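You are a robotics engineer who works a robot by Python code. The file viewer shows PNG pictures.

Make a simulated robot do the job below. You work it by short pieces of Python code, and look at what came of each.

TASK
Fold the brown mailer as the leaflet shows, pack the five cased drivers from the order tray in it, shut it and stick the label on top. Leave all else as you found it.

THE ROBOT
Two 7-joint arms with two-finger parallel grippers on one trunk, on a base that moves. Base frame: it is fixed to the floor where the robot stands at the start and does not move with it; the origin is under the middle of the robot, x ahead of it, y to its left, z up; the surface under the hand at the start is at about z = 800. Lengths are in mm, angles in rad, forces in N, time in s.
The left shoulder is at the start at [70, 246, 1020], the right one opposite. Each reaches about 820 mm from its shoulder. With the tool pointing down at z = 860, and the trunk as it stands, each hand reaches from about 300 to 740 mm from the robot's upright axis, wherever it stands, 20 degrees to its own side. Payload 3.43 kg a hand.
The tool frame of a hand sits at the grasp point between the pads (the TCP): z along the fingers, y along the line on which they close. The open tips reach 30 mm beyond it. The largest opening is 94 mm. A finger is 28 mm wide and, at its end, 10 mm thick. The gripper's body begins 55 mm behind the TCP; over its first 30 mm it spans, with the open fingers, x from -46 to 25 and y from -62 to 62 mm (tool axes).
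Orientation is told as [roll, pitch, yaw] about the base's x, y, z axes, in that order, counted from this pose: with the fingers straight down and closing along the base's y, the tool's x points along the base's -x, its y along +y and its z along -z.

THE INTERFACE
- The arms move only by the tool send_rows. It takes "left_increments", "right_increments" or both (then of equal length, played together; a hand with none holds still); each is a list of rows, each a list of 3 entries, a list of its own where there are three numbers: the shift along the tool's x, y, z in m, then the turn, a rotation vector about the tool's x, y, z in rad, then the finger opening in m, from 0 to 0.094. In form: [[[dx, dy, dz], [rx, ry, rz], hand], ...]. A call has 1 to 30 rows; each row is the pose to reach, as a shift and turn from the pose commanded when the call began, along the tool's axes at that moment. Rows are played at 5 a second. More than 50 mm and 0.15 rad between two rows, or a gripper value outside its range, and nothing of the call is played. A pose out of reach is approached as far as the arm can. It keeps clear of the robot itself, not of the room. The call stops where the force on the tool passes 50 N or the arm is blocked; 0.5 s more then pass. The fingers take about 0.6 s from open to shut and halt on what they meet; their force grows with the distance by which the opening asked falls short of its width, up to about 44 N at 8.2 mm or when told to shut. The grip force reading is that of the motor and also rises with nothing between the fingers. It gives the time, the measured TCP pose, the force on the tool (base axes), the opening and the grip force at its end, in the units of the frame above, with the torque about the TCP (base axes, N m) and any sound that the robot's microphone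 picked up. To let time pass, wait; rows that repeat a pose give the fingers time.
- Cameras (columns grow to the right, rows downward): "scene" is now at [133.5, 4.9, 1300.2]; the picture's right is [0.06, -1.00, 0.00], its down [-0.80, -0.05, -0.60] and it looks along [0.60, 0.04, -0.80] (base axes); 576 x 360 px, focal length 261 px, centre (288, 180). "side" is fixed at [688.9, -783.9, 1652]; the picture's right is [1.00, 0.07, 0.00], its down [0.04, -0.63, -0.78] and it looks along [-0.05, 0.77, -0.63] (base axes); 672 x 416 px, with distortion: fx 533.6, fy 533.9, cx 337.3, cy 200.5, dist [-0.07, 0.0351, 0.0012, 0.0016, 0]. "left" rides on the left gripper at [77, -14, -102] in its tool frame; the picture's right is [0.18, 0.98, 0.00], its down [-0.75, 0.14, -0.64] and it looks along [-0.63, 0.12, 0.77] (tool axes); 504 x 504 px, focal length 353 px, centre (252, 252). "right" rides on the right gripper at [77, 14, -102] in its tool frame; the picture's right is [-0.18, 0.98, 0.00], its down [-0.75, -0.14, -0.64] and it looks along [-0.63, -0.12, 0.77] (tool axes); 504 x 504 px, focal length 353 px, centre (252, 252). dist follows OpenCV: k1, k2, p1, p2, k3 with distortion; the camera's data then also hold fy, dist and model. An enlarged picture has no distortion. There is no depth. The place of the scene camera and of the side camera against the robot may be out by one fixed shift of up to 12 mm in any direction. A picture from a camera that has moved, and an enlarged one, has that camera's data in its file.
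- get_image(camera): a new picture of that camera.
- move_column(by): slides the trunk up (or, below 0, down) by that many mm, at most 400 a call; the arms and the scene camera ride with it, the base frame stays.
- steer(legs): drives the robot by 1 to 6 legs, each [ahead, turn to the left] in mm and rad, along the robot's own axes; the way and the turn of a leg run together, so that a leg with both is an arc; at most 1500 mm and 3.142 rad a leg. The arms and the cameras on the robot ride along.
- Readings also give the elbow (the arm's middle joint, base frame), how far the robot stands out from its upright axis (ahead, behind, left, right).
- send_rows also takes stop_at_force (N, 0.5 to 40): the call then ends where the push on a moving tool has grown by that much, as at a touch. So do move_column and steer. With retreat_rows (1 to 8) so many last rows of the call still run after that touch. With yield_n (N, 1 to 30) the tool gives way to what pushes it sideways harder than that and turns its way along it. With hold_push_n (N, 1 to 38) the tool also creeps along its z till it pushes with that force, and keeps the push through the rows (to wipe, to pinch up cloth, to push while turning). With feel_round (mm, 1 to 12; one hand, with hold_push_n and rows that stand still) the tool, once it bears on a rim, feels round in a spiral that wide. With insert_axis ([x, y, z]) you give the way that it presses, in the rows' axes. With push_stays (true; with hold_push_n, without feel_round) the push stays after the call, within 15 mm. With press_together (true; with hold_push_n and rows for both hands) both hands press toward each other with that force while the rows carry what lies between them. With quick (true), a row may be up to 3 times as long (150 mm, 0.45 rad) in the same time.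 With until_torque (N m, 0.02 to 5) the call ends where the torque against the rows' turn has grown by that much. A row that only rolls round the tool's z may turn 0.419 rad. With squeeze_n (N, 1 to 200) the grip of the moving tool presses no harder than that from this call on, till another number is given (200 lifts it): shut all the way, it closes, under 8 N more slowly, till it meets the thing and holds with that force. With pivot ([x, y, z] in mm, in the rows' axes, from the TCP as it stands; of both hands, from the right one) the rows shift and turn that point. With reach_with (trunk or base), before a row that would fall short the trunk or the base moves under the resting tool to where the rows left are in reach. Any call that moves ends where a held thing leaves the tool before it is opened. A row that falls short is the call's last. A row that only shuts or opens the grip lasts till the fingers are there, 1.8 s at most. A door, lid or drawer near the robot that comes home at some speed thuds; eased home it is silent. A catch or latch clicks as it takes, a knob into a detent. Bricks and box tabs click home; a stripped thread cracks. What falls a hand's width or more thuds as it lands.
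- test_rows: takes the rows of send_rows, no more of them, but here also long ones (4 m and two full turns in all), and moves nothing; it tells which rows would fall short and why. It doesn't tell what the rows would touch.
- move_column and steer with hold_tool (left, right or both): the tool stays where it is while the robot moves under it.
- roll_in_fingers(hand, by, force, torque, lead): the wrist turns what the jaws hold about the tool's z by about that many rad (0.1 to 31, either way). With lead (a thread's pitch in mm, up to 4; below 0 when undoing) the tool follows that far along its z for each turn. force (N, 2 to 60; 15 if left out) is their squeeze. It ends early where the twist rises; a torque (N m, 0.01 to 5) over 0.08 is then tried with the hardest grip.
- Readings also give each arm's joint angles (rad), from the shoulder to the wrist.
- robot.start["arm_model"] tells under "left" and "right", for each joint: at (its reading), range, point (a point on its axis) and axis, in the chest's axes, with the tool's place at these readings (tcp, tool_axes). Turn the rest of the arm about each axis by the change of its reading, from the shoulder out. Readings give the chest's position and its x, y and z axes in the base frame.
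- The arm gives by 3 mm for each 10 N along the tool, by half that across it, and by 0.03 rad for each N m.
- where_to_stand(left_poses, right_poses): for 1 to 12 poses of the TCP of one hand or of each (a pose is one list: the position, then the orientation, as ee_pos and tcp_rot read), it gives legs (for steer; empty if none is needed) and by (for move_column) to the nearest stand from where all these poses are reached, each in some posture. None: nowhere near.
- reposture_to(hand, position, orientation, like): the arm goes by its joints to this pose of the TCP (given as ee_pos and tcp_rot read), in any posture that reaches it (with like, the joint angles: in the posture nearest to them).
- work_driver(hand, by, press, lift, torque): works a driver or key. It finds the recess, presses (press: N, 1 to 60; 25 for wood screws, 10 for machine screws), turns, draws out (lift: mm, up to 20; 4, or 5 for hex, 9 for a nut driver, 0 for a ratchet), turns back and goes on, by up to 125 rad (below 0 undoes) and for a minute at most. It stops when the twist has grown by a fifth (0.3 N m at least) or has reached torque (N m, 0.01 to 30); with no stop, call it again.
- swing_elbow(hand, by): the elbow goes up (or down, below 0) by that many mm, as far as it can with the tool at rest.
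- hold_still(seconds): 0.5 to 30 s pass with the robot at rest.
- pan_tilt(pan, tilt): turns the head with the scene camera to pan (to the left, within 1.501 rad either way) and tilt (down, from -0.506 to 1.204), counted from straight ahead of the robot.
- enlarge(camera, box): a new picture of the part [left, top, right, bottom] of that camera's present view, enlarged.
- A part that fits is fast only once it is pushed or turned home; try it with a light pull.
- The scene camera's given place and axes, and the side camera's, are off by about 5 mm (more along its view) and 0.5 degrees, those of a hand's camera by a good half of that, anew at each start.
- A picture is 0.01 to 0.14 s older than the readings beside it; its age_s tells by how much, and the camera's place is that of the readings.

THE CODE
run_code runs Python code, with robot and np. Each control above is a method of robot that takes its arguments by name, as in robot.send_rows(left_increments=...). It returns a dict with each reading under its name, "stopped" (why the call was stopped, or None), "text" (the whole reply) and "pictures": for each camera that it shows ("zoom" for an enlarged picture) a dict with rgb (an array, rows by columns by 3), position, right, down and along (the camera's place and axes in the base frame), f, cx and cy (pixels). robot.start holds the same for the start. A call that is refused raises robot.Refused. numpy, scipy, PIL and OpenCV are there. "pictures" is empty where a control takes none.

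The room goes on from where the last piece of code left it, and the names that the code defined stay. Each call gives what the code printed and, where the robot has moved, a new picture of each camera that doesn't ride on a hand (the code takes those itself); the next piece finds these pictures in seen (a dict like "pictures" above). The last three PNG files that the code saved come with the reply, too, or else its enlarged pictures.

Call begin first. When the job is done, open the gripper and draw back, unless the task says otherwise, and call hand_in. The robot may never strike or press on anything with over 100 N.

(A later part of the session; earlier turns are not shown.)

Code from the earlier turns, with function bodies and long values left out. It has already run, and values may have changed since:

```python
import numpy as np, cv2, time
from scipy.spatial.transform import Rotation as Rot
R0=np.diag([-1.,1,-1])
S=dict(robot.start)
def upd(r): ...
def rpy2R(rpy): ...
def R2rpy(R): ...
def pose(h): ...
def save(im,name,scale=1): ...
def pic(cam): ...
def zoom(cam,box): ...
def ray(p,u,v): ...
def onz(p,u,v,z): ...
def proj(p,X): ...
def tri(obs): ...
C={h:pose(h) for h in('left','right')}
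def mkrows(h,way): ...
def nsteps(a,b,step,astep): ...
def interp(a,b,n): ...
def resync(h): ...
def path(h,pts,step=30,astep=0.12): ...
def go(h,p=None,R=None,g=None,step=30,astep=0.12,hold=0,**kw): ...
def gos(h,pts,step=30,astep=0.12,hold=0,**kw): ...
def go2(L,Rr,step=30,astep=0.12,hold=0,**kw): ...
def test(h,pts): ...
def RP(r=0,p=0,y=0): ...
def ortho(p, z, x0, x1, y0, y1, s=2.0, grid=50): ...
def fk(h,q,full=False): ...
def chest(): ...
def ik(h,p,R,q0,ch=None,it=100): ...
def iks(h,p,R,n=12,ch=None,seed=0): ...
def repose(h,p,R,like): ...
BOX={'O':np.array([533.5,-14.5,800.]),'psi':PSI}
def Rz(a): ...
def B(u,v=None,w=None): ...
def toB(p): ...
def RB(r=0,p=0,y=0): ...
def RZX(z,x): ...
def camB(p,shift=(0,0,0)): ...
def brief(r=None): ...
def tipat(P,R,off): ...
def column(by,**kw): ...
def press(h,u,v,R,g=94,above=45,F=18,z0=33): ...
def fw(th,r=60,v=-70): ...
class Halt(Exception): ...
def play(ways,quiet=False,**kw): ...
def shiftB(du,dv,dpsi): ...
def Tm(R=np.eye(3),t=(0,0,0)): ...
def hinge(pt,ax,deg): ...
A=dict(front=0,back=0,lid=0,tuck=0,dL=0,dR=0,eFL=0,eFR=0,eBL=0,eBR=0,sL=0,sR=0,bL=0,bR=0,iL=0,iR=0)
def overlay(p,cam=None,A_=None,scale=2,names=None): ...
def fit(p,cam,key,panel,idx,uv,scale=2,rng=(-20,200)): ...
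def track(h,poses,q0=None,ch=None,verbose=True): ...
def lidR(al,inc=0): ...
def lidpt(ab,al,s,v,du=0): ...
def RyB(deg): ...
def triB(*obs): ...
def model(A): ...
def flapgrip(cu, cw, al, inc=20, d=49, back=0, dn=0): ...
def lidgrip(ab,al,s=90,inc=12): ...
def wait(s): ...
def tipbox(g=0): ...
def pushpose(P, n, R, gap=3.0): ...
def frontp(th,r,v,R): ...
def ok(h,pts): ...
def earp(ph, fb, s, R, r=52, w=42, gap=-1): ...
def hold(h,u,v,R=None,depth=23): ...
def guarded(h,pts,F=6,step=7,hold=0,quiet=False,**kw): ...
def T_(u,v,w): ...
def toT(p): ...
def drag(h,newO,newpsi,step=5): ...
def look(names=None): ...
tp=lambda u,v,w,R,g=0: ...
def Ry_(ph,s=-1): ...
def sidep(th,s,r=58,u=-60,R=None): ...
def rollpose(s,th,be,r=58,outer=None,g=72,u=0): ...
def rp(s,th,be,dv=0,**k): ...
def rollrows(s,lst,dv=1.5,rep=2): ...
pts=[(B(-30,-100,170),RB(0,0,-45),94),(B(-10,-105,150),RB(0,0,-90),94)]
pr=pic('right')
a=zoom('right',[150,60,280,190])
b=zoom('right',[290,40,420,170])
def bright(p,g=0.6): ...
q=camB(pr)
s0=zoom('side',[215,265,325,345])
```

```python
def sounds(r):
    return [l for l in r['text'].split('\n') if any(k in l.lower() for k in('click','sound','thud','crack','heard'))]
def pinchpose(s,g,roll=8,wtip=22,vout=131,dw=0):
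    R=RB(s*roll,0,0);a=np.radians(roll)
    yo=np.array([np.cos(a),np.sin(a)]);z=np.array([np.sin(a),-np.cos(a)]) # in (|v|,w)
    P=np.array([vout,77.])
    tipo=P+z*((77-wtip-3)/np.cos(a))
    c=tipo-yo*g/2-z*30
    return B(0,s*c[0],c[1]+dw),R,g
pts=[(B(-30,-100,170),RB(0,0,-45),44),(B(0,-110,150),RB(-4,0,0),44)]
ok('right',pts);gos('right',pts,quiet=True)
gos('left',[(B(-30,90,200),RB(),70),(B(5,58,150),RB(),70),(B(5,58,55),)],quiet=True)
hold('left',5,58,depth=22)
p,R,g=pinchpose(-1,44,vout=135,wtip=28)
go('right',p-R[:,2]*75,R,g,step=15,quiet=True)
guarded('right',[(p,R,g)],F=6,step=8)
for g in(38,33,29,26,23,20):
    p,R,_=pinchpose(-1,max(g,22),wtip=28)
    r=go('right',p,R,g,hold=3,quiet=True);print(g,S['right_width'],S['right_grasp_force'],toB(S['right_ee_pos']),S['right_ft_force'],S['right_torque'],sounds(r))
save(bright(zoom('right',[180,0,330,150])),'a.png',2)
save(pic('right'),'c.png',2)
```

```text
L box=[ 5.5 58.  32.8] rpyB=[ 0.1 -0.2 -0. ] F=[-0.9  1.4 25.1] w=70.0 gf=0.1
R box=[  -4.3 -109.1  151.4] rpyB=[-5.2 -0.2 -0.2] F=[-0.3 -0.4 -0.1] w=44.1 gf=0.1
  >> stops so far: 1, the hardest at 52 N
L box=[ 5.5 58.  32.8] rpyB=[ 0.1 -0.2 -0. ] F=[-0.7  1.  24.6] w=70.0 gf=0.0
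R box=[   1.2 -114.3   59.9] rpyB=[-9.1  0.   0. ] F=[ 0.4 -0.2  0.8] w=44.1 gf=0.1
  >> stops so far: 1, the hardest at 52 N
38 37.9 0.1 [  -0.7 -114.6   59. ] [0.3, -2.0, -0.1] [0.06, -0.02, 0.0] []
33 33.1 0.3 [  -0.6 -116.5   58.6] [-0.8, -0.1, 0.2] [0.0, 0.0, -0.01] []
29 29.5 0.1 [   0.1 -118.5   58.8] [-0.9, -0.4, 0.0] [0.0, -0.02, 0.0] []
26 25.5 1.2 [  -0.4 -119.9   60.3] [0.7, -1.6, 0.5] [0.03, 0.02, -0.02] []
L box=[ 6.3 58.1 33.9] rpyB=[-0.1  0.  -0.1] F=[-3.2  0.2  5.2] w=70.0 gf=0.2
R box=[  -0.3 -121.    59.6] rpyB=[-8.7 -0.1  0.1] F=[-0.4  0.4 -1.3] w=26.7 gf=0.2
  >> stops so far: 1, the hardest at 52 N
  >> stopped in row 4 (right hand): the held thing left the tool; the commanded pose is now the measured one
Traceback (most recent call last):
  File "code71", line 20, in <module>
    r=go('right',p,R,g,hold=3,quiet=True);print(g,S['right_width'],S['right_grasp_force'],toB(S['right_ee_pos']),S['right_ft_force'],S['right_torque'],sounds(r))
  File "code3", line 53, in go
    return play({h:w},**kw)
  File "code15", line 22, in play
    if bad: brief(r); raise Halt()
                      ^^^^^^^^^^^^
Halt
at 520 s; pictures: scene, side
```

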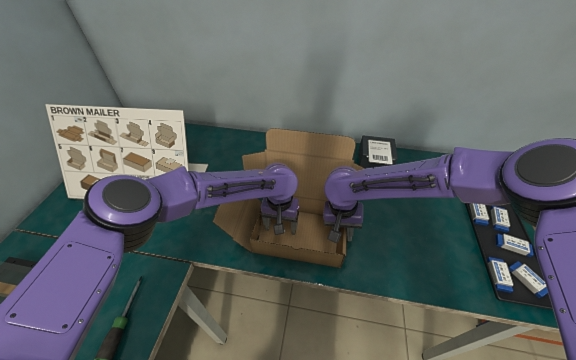

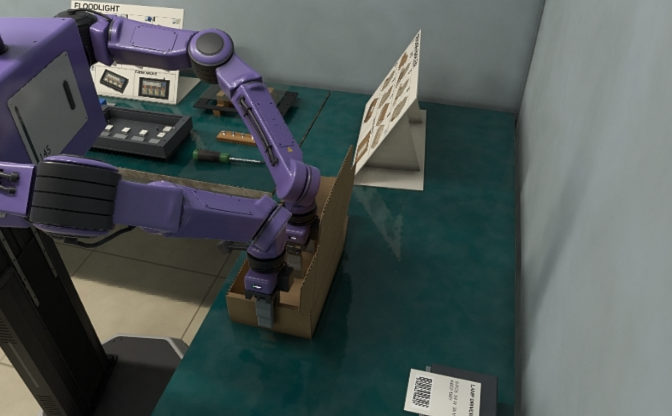

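```python
go('left',B(5,58,22),RB(),step=4,hold=1,quiet=True)
def rep(r): print(S['left_width'],S['left_grasp_force'],'|',S['right_width'],S['right_grasp_force'],toB(S['left_ee_pos']),toB(S['right_ee_pos']),S['left_ft_force'],S['right_ft_force'],S['left_torque'],S['right_torque'],sounds(r))
for g in(21,16):
    p,R,_=pinchpose(-1,21,wtip=28)
    r=go('right',p,R,g,hold=4,quiet=True);rep(r)
save(bright(zoom('right',[180,0,330,150])),'a.png',2)
save(pic('right'),'c.png',2)
```

```text
70.0 0.0 | 21.0 2.9 [ 6.4 58.1 33.7] [  -2.8 -122.6   59.9] [-0.2, 1.5, 28.7] [-0.2, 0.7, 0.9] [0.1, 0.17, -0.06] [0.17, -0.09, 0.05] []
L box=[ 8.6 58.1 33.5] rpyB=[ 0.1  0.1 -0. ] F=[-4.  -1.4  7.3] w=70.0 gf=0.1
R box=[   0.7 -122.2   59. ] rpyB=[-4.5  0.2  0.4] F=[-0.   0.1 -0.6] w=28.0 gf=0.2
  >> stops so far: 1, the hardest at 52 N
  >> stopped in row 5 (right hand): the held thing left the tool; the commanded pose is now the measured one
Traceback (most recent call last):
  File "code72", line 6, in <module>
    r=go('right',p,R,g,hold=4,quiet=True);rep(r)
  File "code3", line 53, in go
    return play({h:w},**kw)
  File "code15", line 22, in play
    if bad: brief(r); raise Halt()
                      ^^^^^^^^^^^^
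Halt
at 524 s; pictures: scene, side
```

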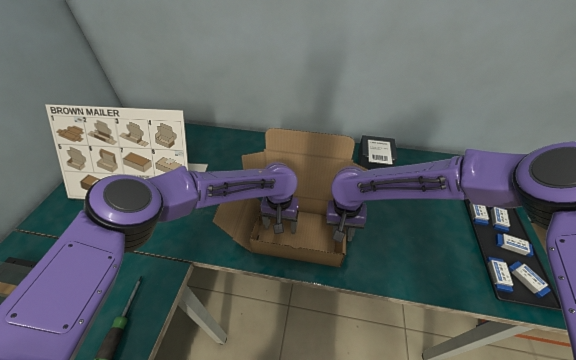

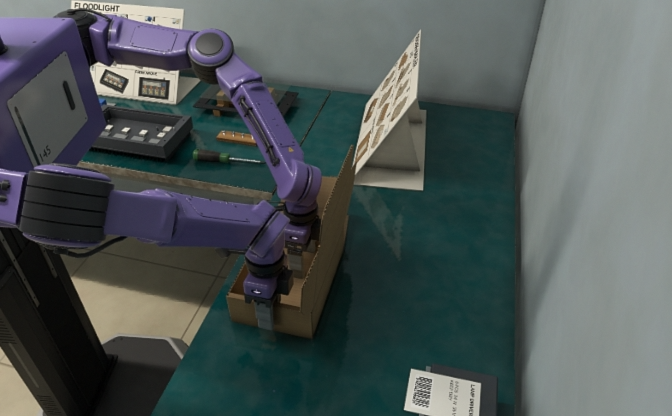

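```python
print(S['text'])
save(bright(zoom('right',[180,0,330,150])),'a.png',2)
save(pic('right'),'c.png',2)
s0=zoom('side',[170,180,390,400]);save(overlay(s0,'side',{**A,'sR':90,'bR':90,'iR':90}),'b.png')
```

```text
time: 524.3
left_ee_pos: [560.7, 28.6, 833.5]
left_tcp_rot: [0.001, 0.002, -0.189]
left_ft_force: [-4.2, -0.6, 7.3]
left_mean force: [0.17, 2.11, 28.94]
left_torque: [0.17, 0.01, 0.11]
left_width: 70.0
left_grasp_force: 0.1
left_joint angles: [1.504, 0.086, 1.023, 1.045, -0.984, -1.251, 1.072]
left_elbow: [359.4, 244.8, 1178.8]
right_ee_pos: [519.2, -147.0, 859.0]
right_tcp_rot: [-0.079, 0.003, -0.181]
right_ft_force: [0.0, 0.1, -0.6]
right_mean force: [-0.53, -1.11, 1.77]
right_torque: [0.04, -0.03, 0.01]
right_width: 28.0
right_grasp_force: 0.2
right_joint angles: [1.782, 0.37, 0.778, 1.511, -0.997, -1.129, 1.461]
right_elbow: [348.4, -332.1, 1251.0]
right joints allow a turn about the tool's z of: [2.443, -4.712]
trunk travel left (down, up): [-795.0, 45.0]
robot x, y, heading: [1.2, -2.0, -0.001]
stands out: [617.0, 272.0, 325.0, 410.0]
chest position: [-1.9, 0.0, 1213.9]
chest axes: [[1.0, 0.0001, 0.0009], [-0.0001, 1.0, 0.0005], [-0.0009, -0.0005, 1.0]]
head pan, tilt: [-0.002, 0.848]
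stops so far: 1, the hardest at 52 N
stopped in row 5 (right hand): the held thing left the tool; the commanded pose is now the measured one
at 525 s; pictures: a.png, c.png, b.png
```

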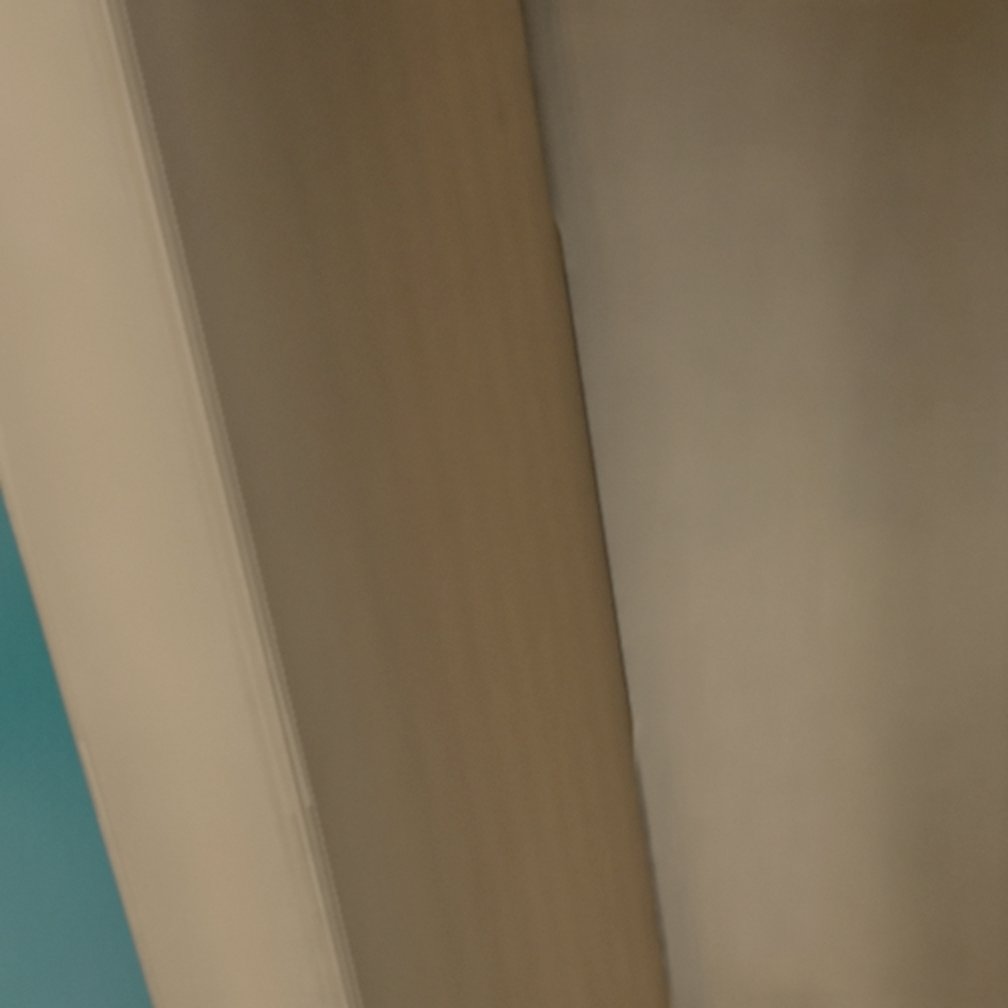

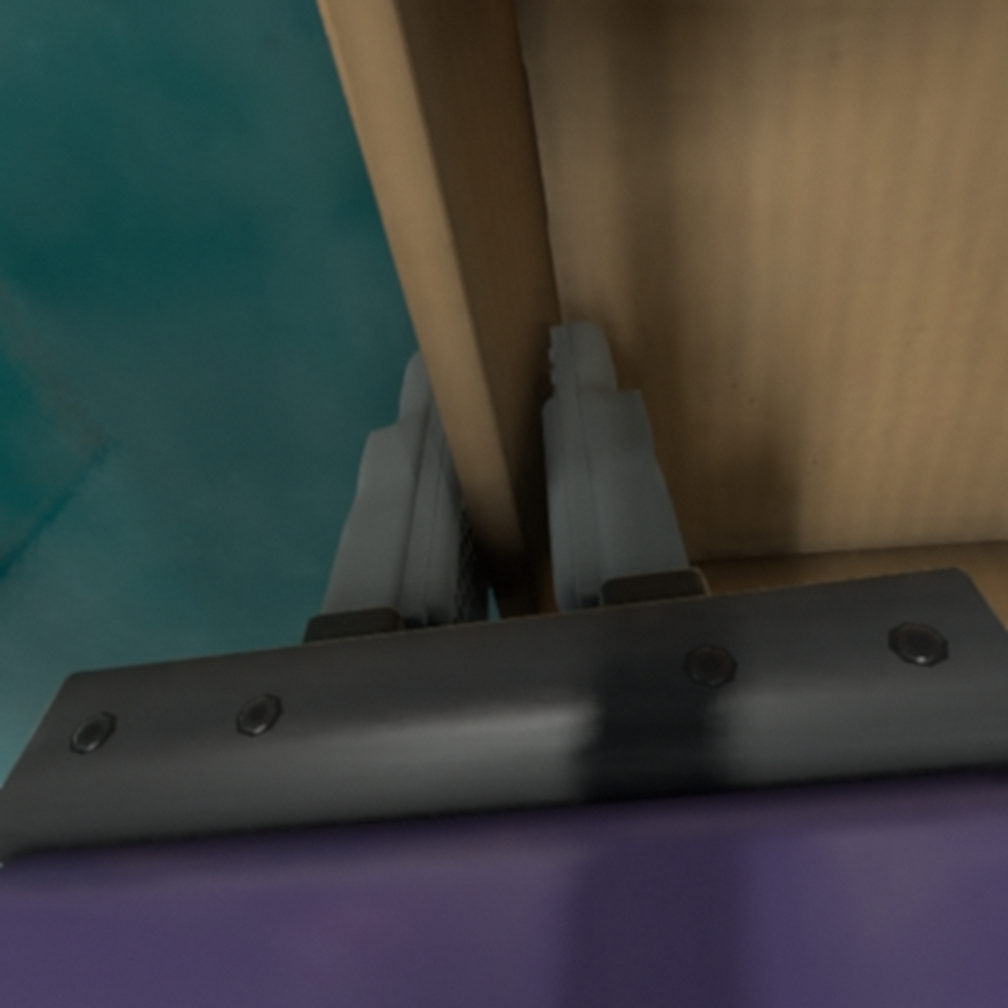

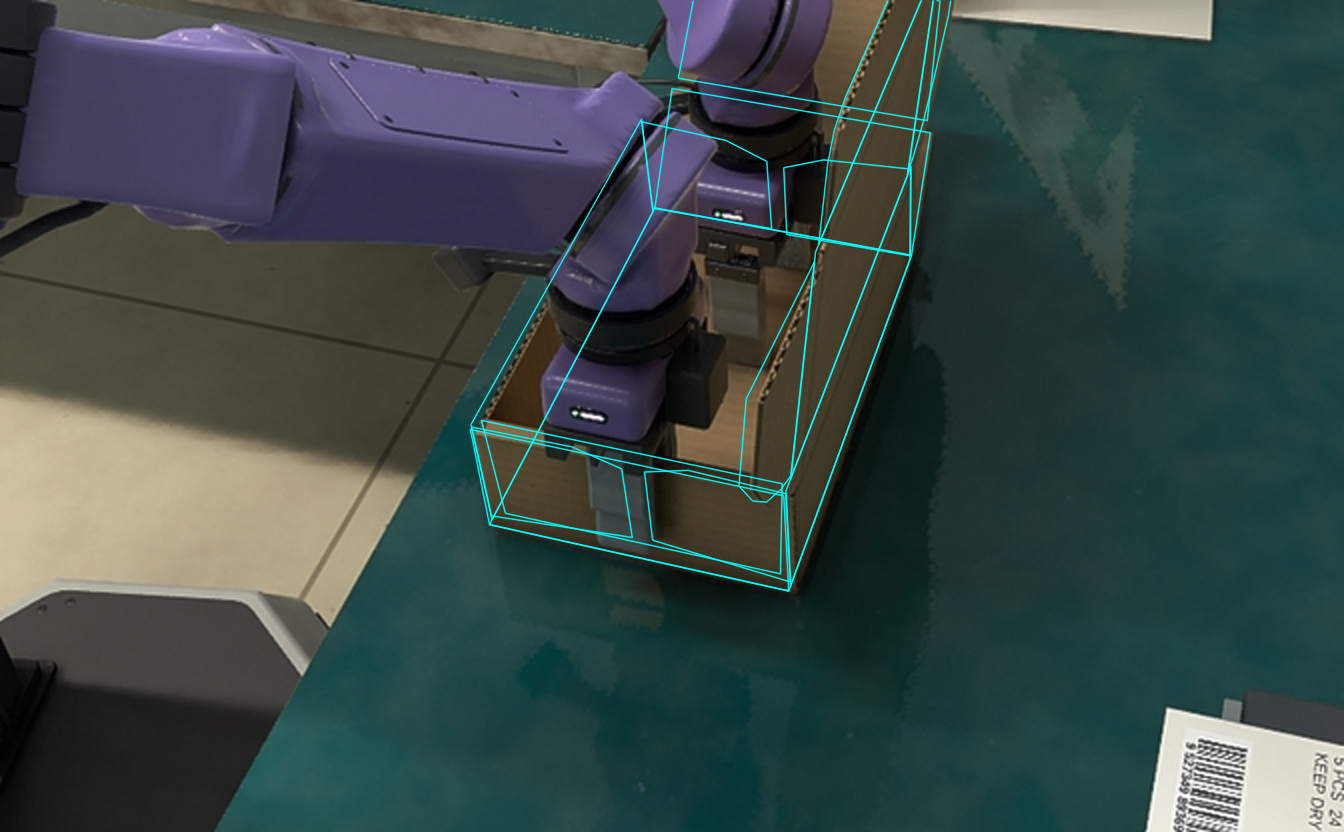

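```python
r=wait(0.5);rep(r)
for h in C: C[h]=pose(h)
go('right',g=34,hold=3,quiet=True)
shiftB(2.5,0,0)
go('left',B(5,58,22),RB(),step=4,hold=1,quiet=True)
p,R,_=pinchpose(-1,22,wtip=30,roll=9)
r=go('right',p,R,34,step=3,astep=.03,hold=1,quiet=True);rep(r)
r=go('right',p,R,0,hold=8,squeeze_n=16,quiet=True);rep(r)
save(bright(zoom('right',[180,0,330,150])),'a.png',2)
save(pic('right'),'c.png',2)
```

```text
70.1 0.6 | 17.1 4.7 [ 8.9 58.9 32.5] [   0.7 -122.1   59. ] [-3.3, 0.3, 4.4] [1.6, -0.4, 0.2] [0.02, 0.07, 0.0] [0.17, 0.01, 0.04] []
70.1 0.3 | 34.4 0.3 [ 6.2 58.8 32.3] [  -1.6 -123.3   62.8] [-0.1, 5.0, 27.1] [0.5, 1.0, 0.0] [0.08, 0.21, -0.02] [0.05, 0.05, -0.02] []
70.1 0.0 | 17.1 12.6 [ 6.2 58.7 32.3] [  -2.1 -123.7   61.2] [0.6, 5.5, 27.8] [0.2, 2.8, 0.8] [0.08, 0.21, -0.03] [0.56, -0.15, 0.06] []
at 533 s; pictures: scene, side, a.png, c.png
```

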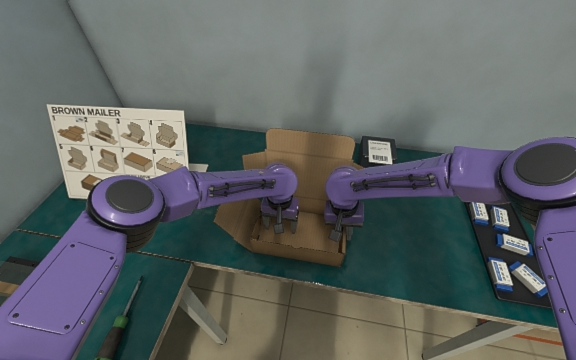

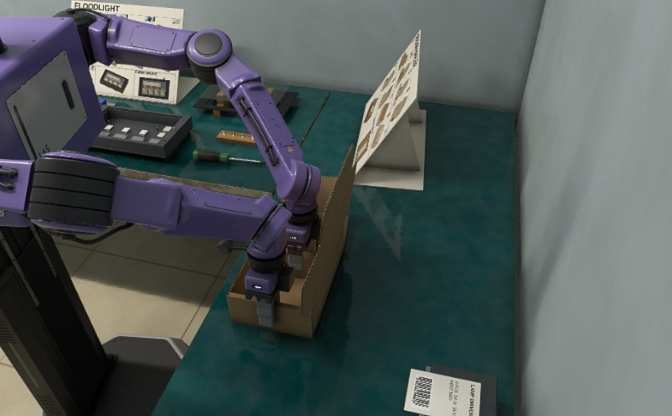

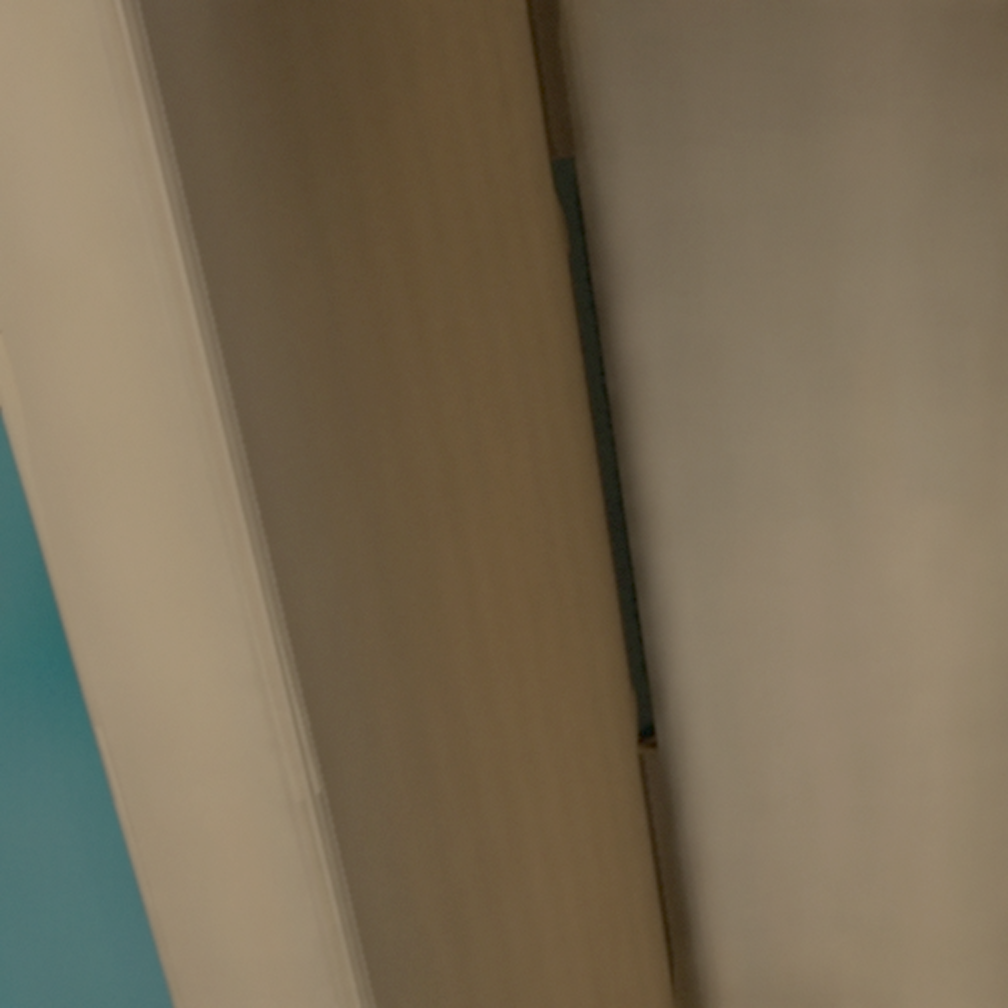

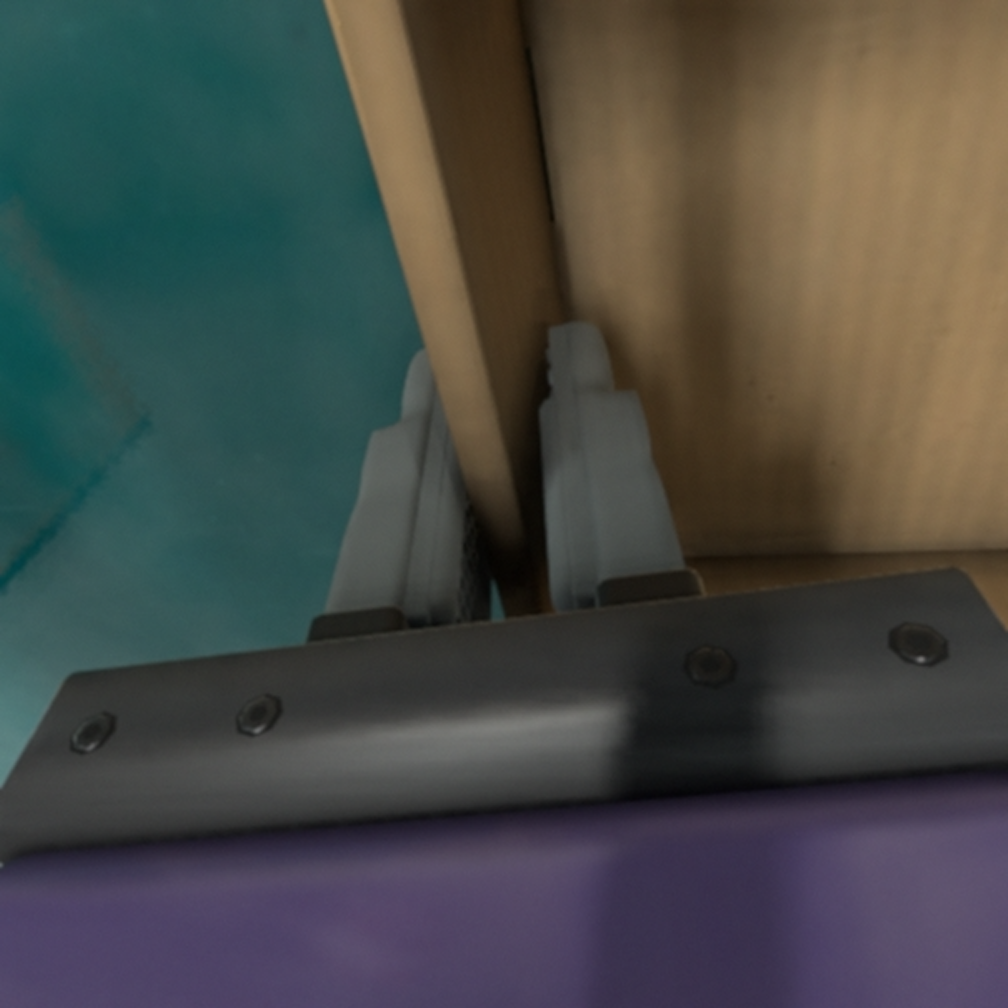

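```python
z=R[:,2]
for d in(4,8,12):
    r=go('right',p+np.array([0,0,-d]),R,0,step=2,hold=2,squeeze_n=22,quiet=True);rep(r)
save(bright(zoom('right',[180,0,330,150])),'a.png',2)
save(pic('right'),'c.png',2)
s0=zoom('side',[215,265,325,345]);save(s0,'b.png',2)
```

```text
70.1 0.0 | 16.6 20.0 [ 6.2 58.7 32.3] [  -2.  -123.7   61.2] [1.4, 4.6, 26.2] [0.7, -0.1, 10.1] [0.04, 0.2, -0.03] [0.75, -0.16, 0.2] []
70.1 0.1 | 16.5 19.9 [ 6.1 58.7 32.3] [  -2.  -123.7   61.2] [4.6, 4.6, 26.2] [-2.5, -1.1, 17.2] [0.02, 0.16, -0.03] [0.85, -0.03, 0.22] []
70.1 0.0 | 16.6 20.3 [ 6.1 58.7 32.3] [  -2.8 -123.1   59.5] [6.6, 2.1, 23.6] [-3.9, -2.6, 24.9] [0.02, 0.16, -0.03] [0.89, -0.02, 0.21] []
at 535 s; pictures: scene, side, a.png, c.png, b.png
```

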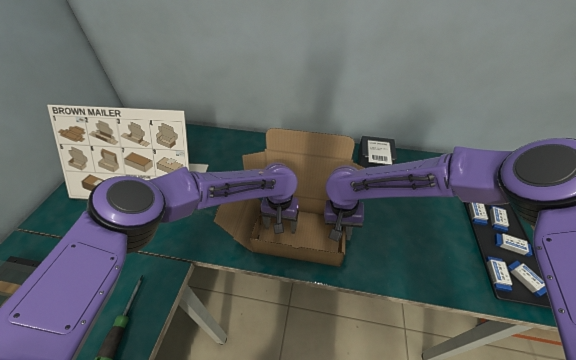

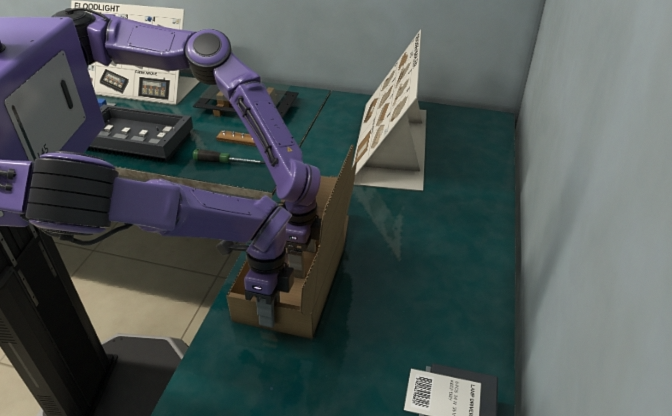

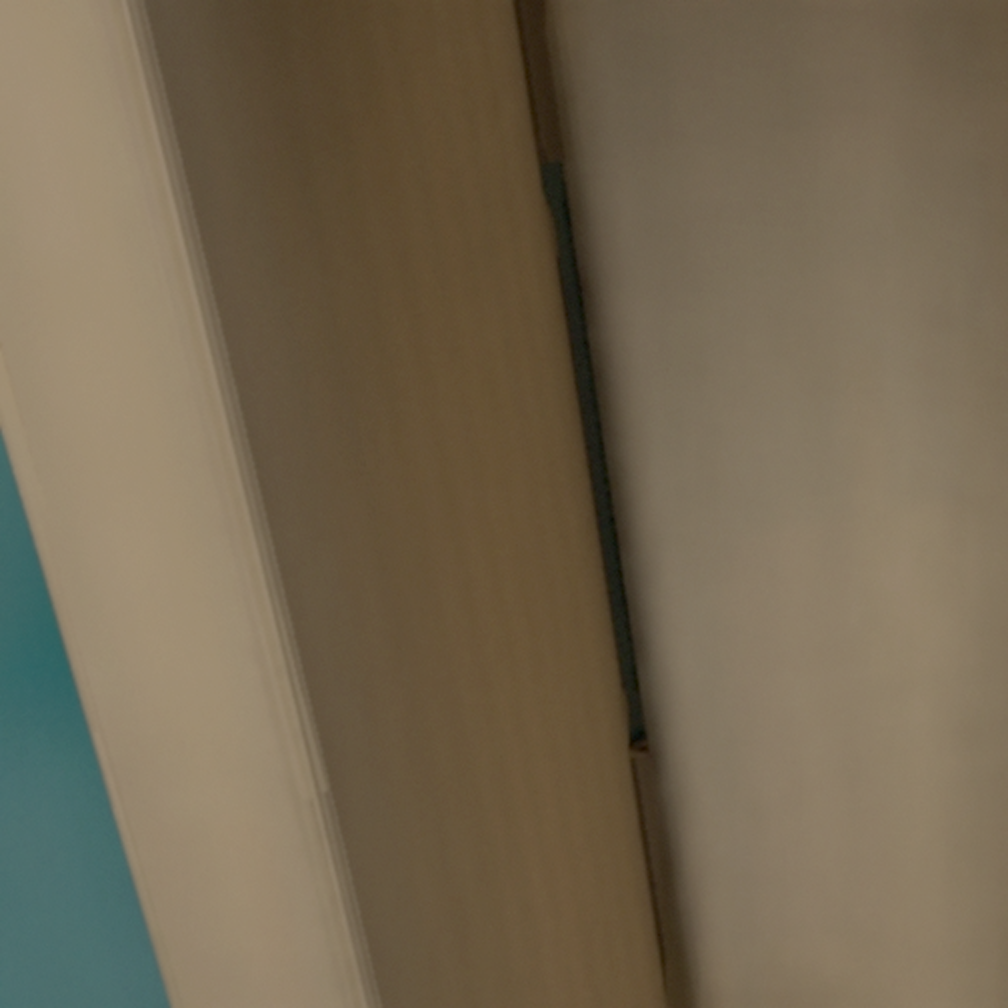

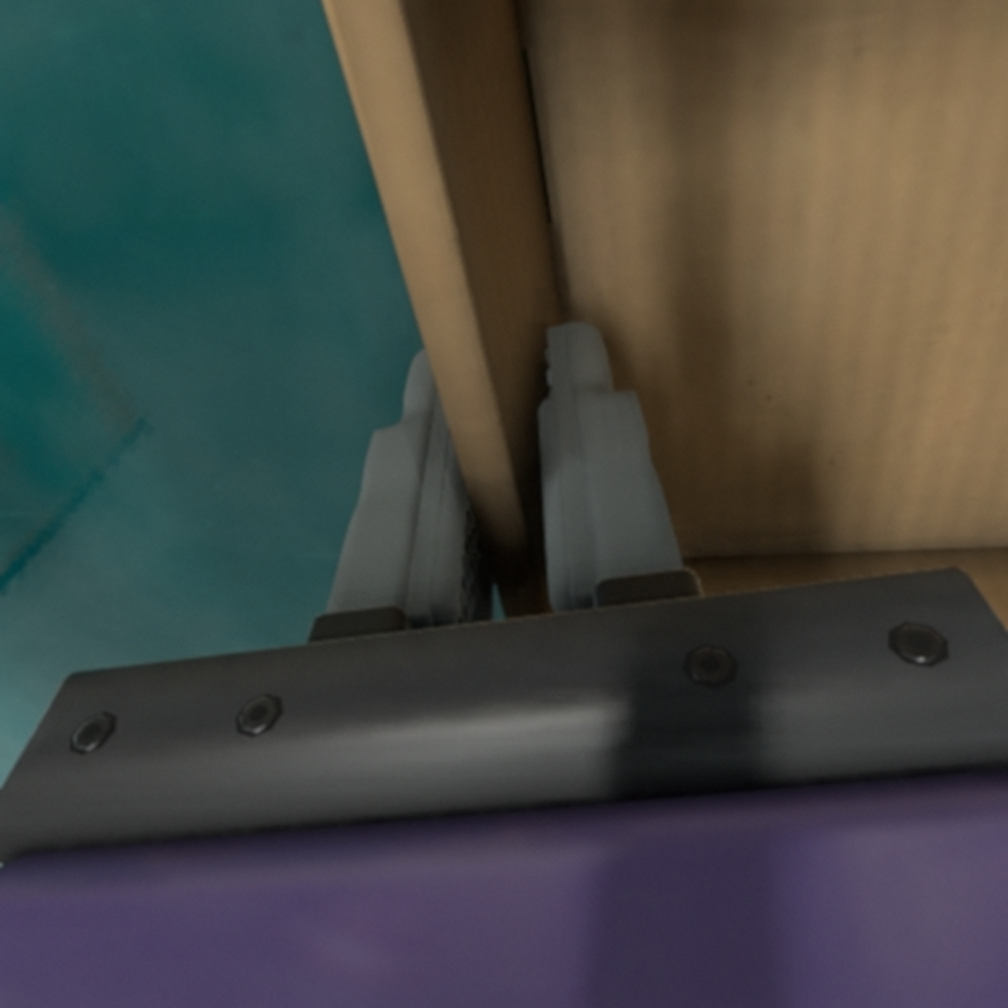

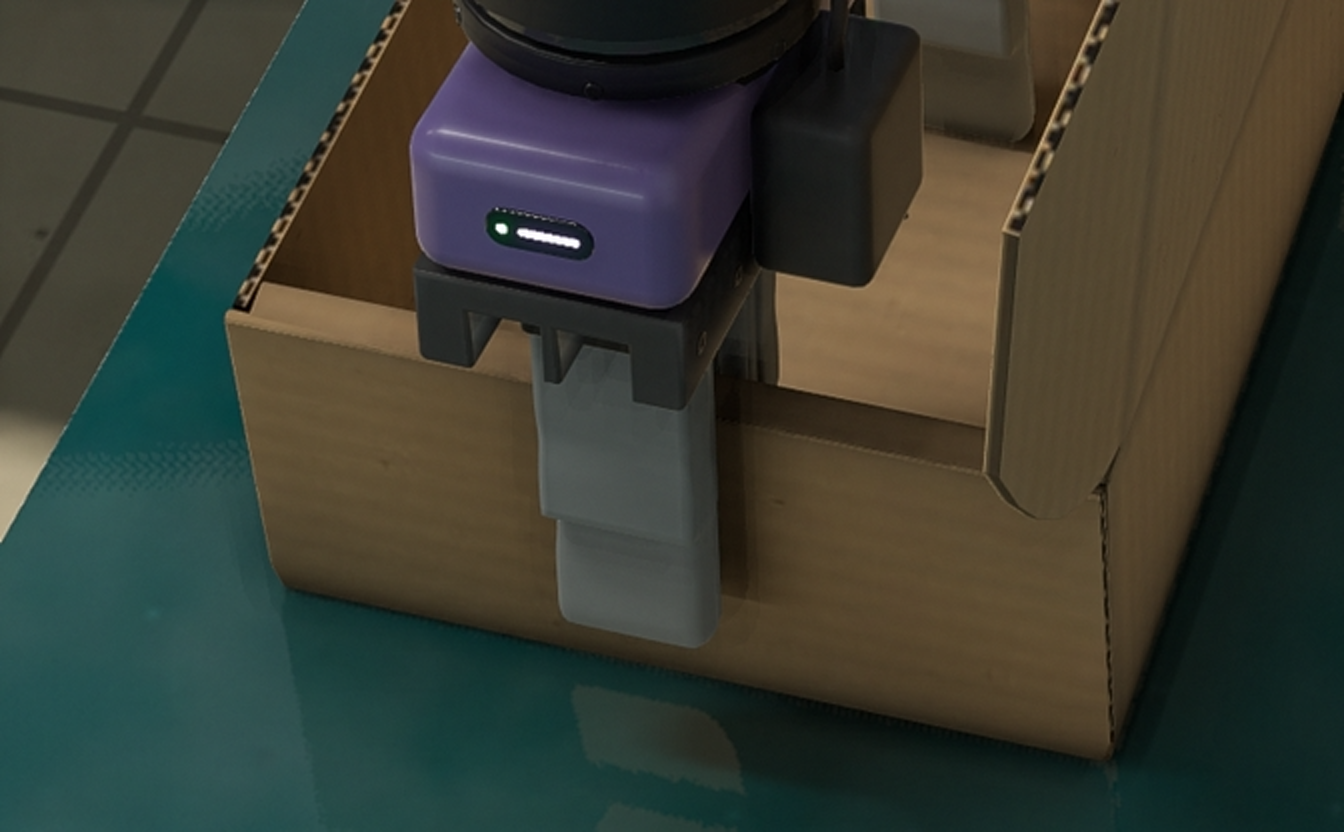

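```python
go('right',p,R,0,step=4,quiet=True)
go('right',g=36,hold=3,squeeze_n=200,quiet=True)
def palmpose(s,g,roll=6,pitch=-35,wpalm=81,vout=131,utip=22):
    R=Rz(BOX['psi'])@Rot.from_rotvec([np.radians(s*roll),0,0]).as_matrix()@Rot.from_rotvec([0,np.radians(pitch),0]).as_matrix()@R0
    Rb=Rz(-BOX['psi'])@R
    # palm edge point over the outer pad
    P=np.array([0,s*vout,wpalm]);t=P-Rb@np.array([25,s*g/2,-55])
    t[0]=utip-(Rb@np.array([0,0,30]))[0]
    return B(t),R,g
pp=palmpose(-1,36,wpalm=100,vout=134);print(toB(pp[0]),toB(pp[0]+pp[1]@[77,14,-102]),toB(pp[0]+pp[1]@[14,0,30]))
mid=(B(-5,-117,95),RB(-6,0,0),36)
ok('right',[mid,pp,palmpose(-1,36,wpalm=72,vout=132)])
gos('right',[mid,pp],step=8,astep=.08)
r=gos('right',[palmpose(-1,36,wpalm=74,vout=132)],step=3,stop_at_force=4)
s0=zoom('side',[190,245,325,345]);save(s0,'b.png',2)
p_,R_=pose('right');print('palm edge',toB(p_+R_@[25,0,-55]),'tip',toB(p_+R_@[14,0,30]))
```

```text
[   4.8 -119.3   67.6] [-116.8 -101.3  105.3] [  10.5 -122.7   35.1]
L box=[ 6.2 58.6 32.3] rpyB=[ 0.1 -0.3  0. ] F=[-1.2  5.3 26.8] w=70.1 gf=0.1
R box=[   3.1 -122.2   69.6] rpyB=[ -8.  -35.4   4.5] F=[0.6 0.  0.7] w=36.0 gf=0.1
  >> stops so far: 1, the hardest at 52 N
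L box=[ 6.6 58.5 32.5] rpyB=[ 0.1  0.1 -0.1] F=[-1.5  0.7  3.8] w=70.0 gf=0.0
R box=[   2.5 -120.    47.8] rpyB=[ -7.9 -34.9   4.4] F=[-0.6 -0.4  2. ] w=36.0 gf=0.0
  >> heard: click, click
  >> stops so far: 1, the hardest at 52 N
  >> stopped in row 9 (right hand): the force on the tool changed by as much as was asked; the commanded pose now lies on the row's line, as far along as the tool got
palm edge [ -49.6 -116.4   78.2] tip [   8.3 -123.7   15.4]
at 543 s; pictures: scene, side, b.png
```

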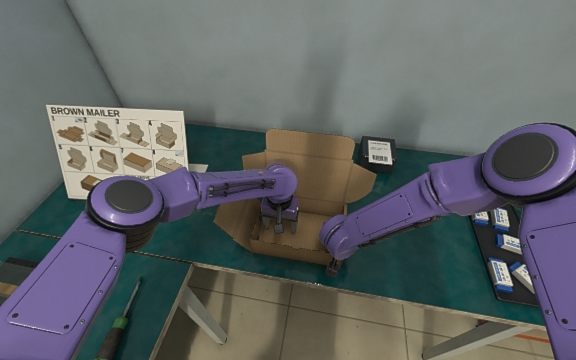

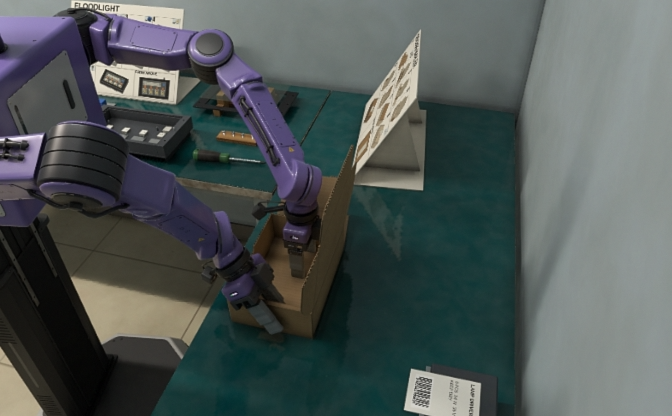

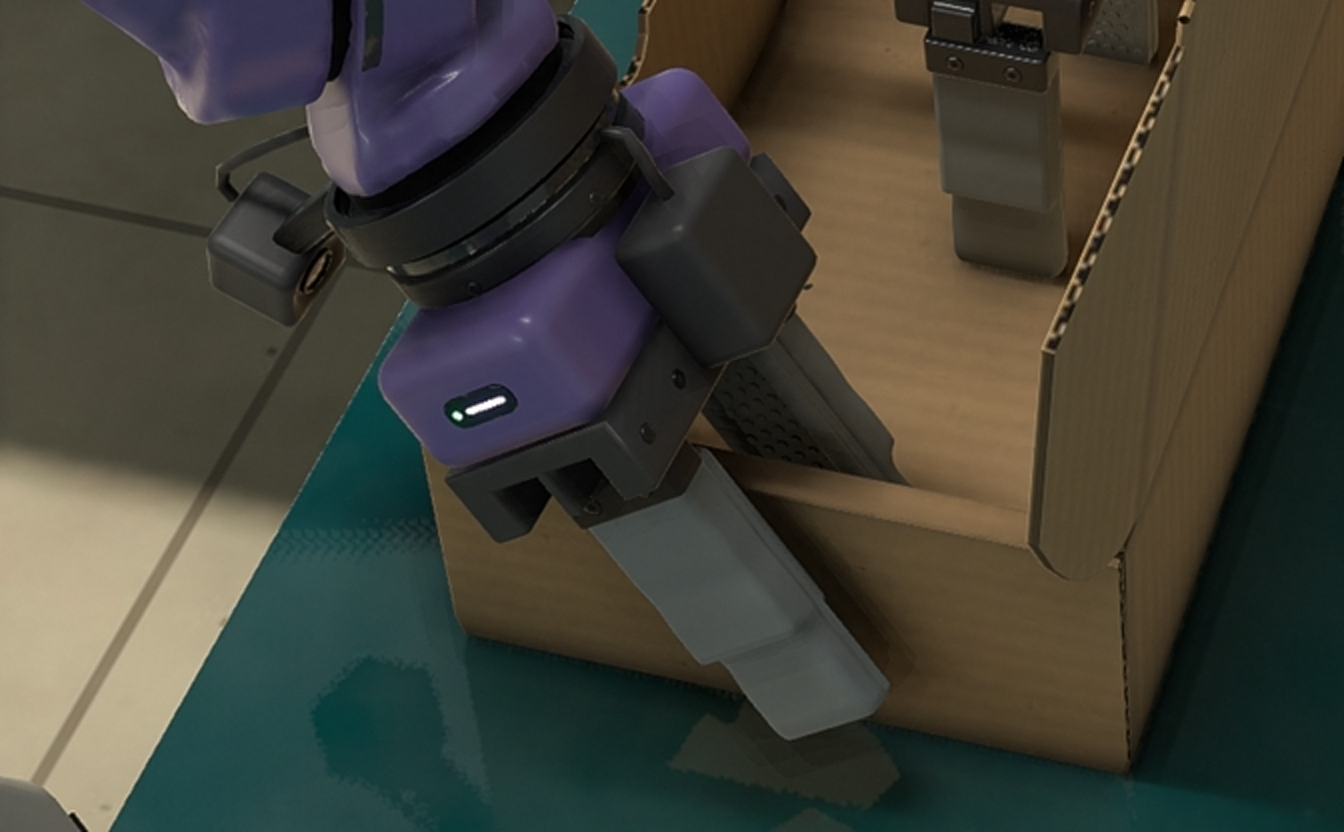

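```python
p_,R_=C['right']
r=go('right',p_+[0,0,-5],step=2,hold=2,quiet=True);rep(r)
gos('right',[pp,mid,(B(0,-117,150),RB())],step=12,quiet=True)
go('left',B(5,58,60),step=8,quiet=True)
go('left',B(-10,62,150),step=15,quiet=True)
go('left',B(-120,200,220),quiet=True)
pts=[(B(-30,-100,170),RB(0,0,-45),94),(B(-10,-105,150),RB(0,0,-90),94)]
ok('right',pts);gos('right',pts)
pr=pic('right');save(overlay(pr,None,{**A,'sR':90,'bR':90,'iR':90},names=['floor','iR']),'c.png')
a=zoom('right',[150,80,280,210]);b=zoom('right',[290,60,420,190])
save(bright(a),'a.png',2);save(bright(b),'b.png',2)
```

```text
70.0 0.2 | 36.0 0.0 [ 7.1 59.6 33.2] [   2.9 -119.2   45.2] [-1.5, 0.2, 2.5] [-2.6, 0.6, 10.4] [0.01, 0.08, -0.02] [0.08, 0.46, 0.05] ['heard: click, click']
L box=[-117.6  200.5  218.2] rpyB=[-0.  -0.2 -0.1] F=[-1.  -0.2 -1. ] w=70.1 gf=0.0
R box=[  -9.2 -103.2  149.8] rpyB=[  0.2   0.2 -89.6] F=[-0.   0.1  0. ] w=93.9 gf=0.1
  >> stops so far: 1, the hardest at 52 N
at 557 s; pictures: scene, side, c.png, a.png, b.png
```

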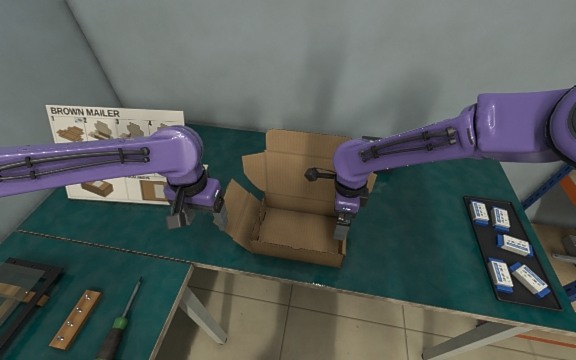

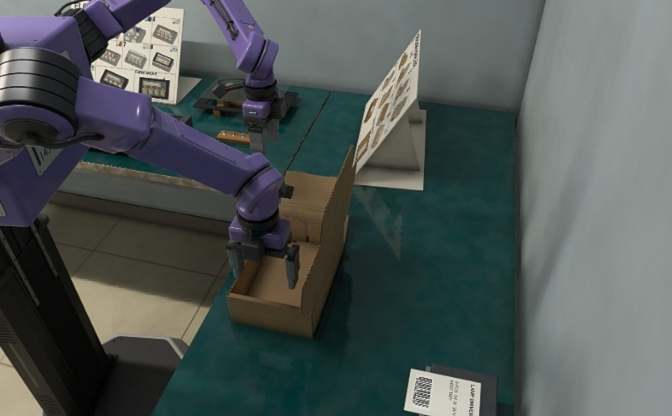

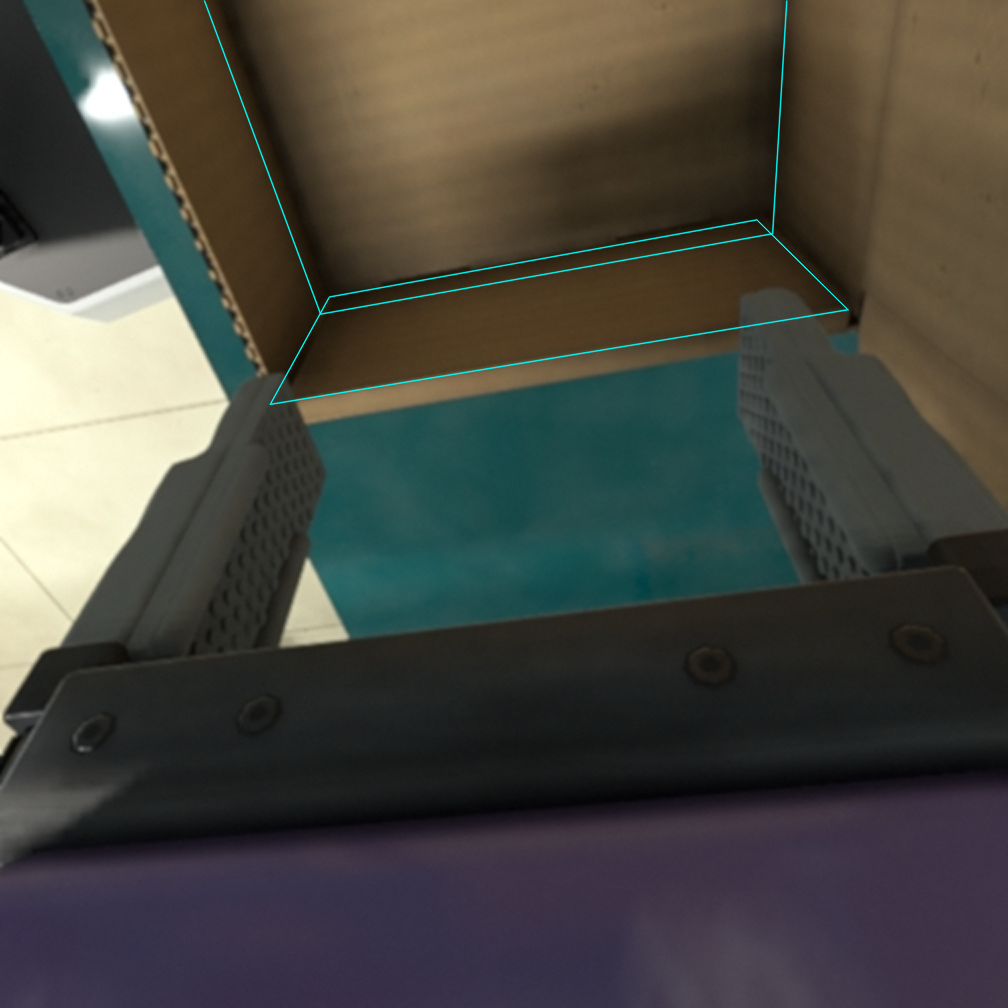

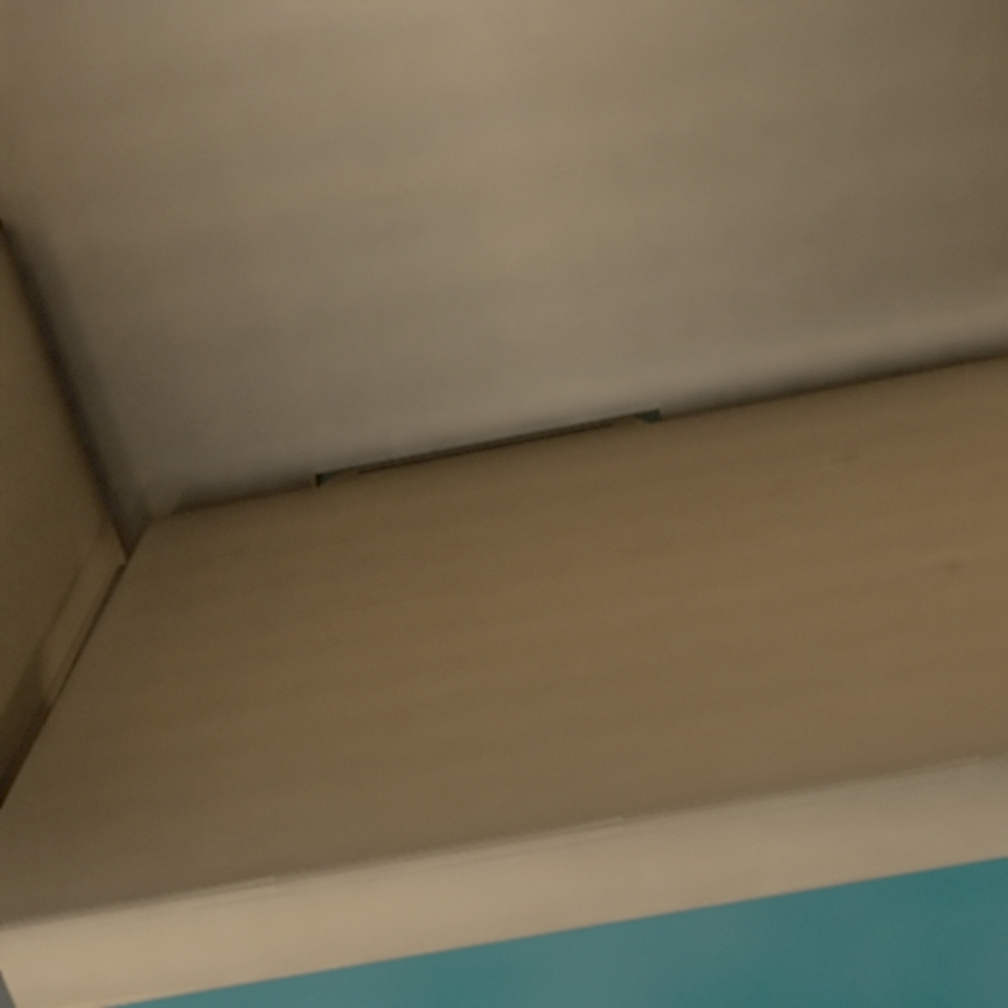

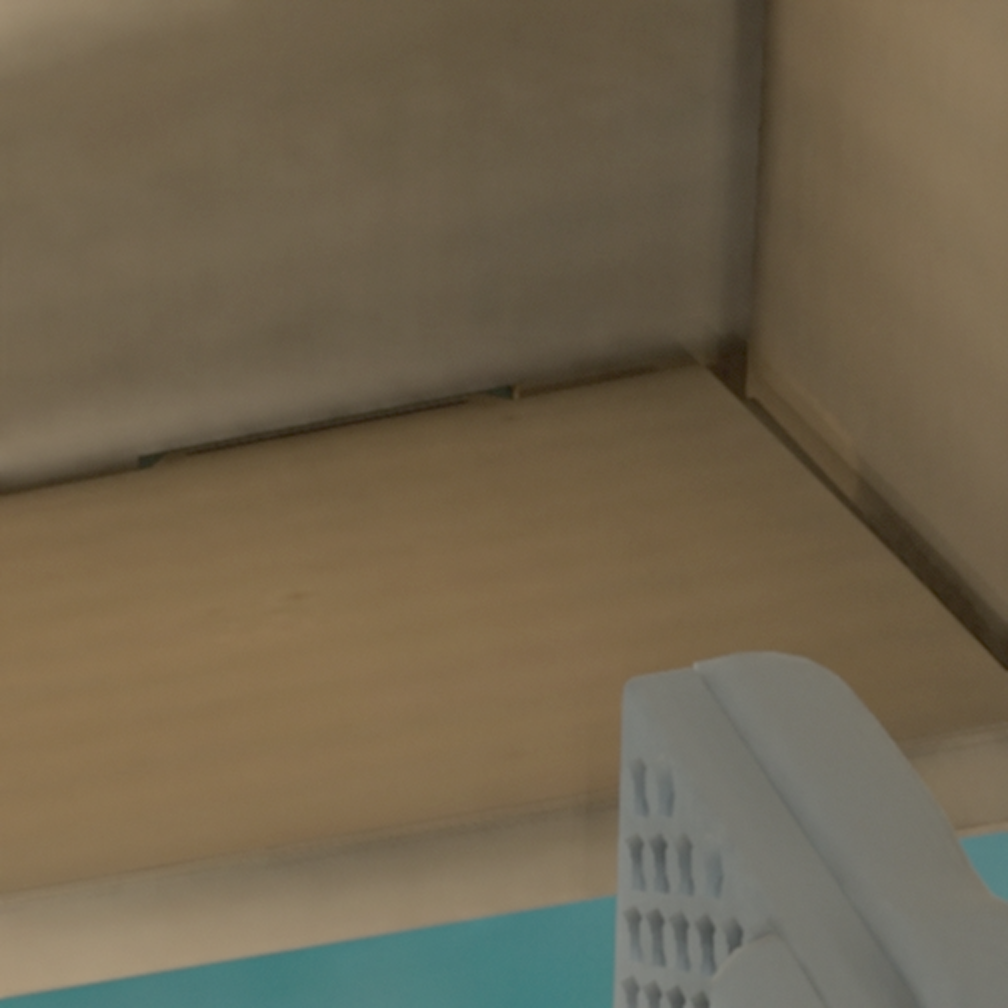

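```python
A.update(sR=90,bR=90,iR=90,eFR=90,eBR=90)
pts=[(B(-30,-80,170),RB(0,0,-45),70),(B(5,-58,150),RB(),70),(B(5,-58,55),)]
ok('right',pts);gos('right',pts,quiet=True)
hold('right',5,-58)
s1=zoom('scene',[190,150,350,280]);save(overlay(s1,'scene'),'a.png')
s0=zoom('side',[200,130,400,350]);save(overlay(s0,'side'),'b.png')
```

```text
L box=[-120.6  200.   219.2] rpyB=[-0.  -0.3 -0.1] F=[0.6 0.  0.4] w=70.1 gf=0.1
R box=[  5.9 -56.3  32. ] rpyB=[ 0.  -0.1 -0.1] F=[-0.3 -1.3 22.6] w=70.1 gf=0.0
  >> stops so far: 1, the hardest at 52 N
at 564 s; pictures: scene, side, a.png, b.png
```

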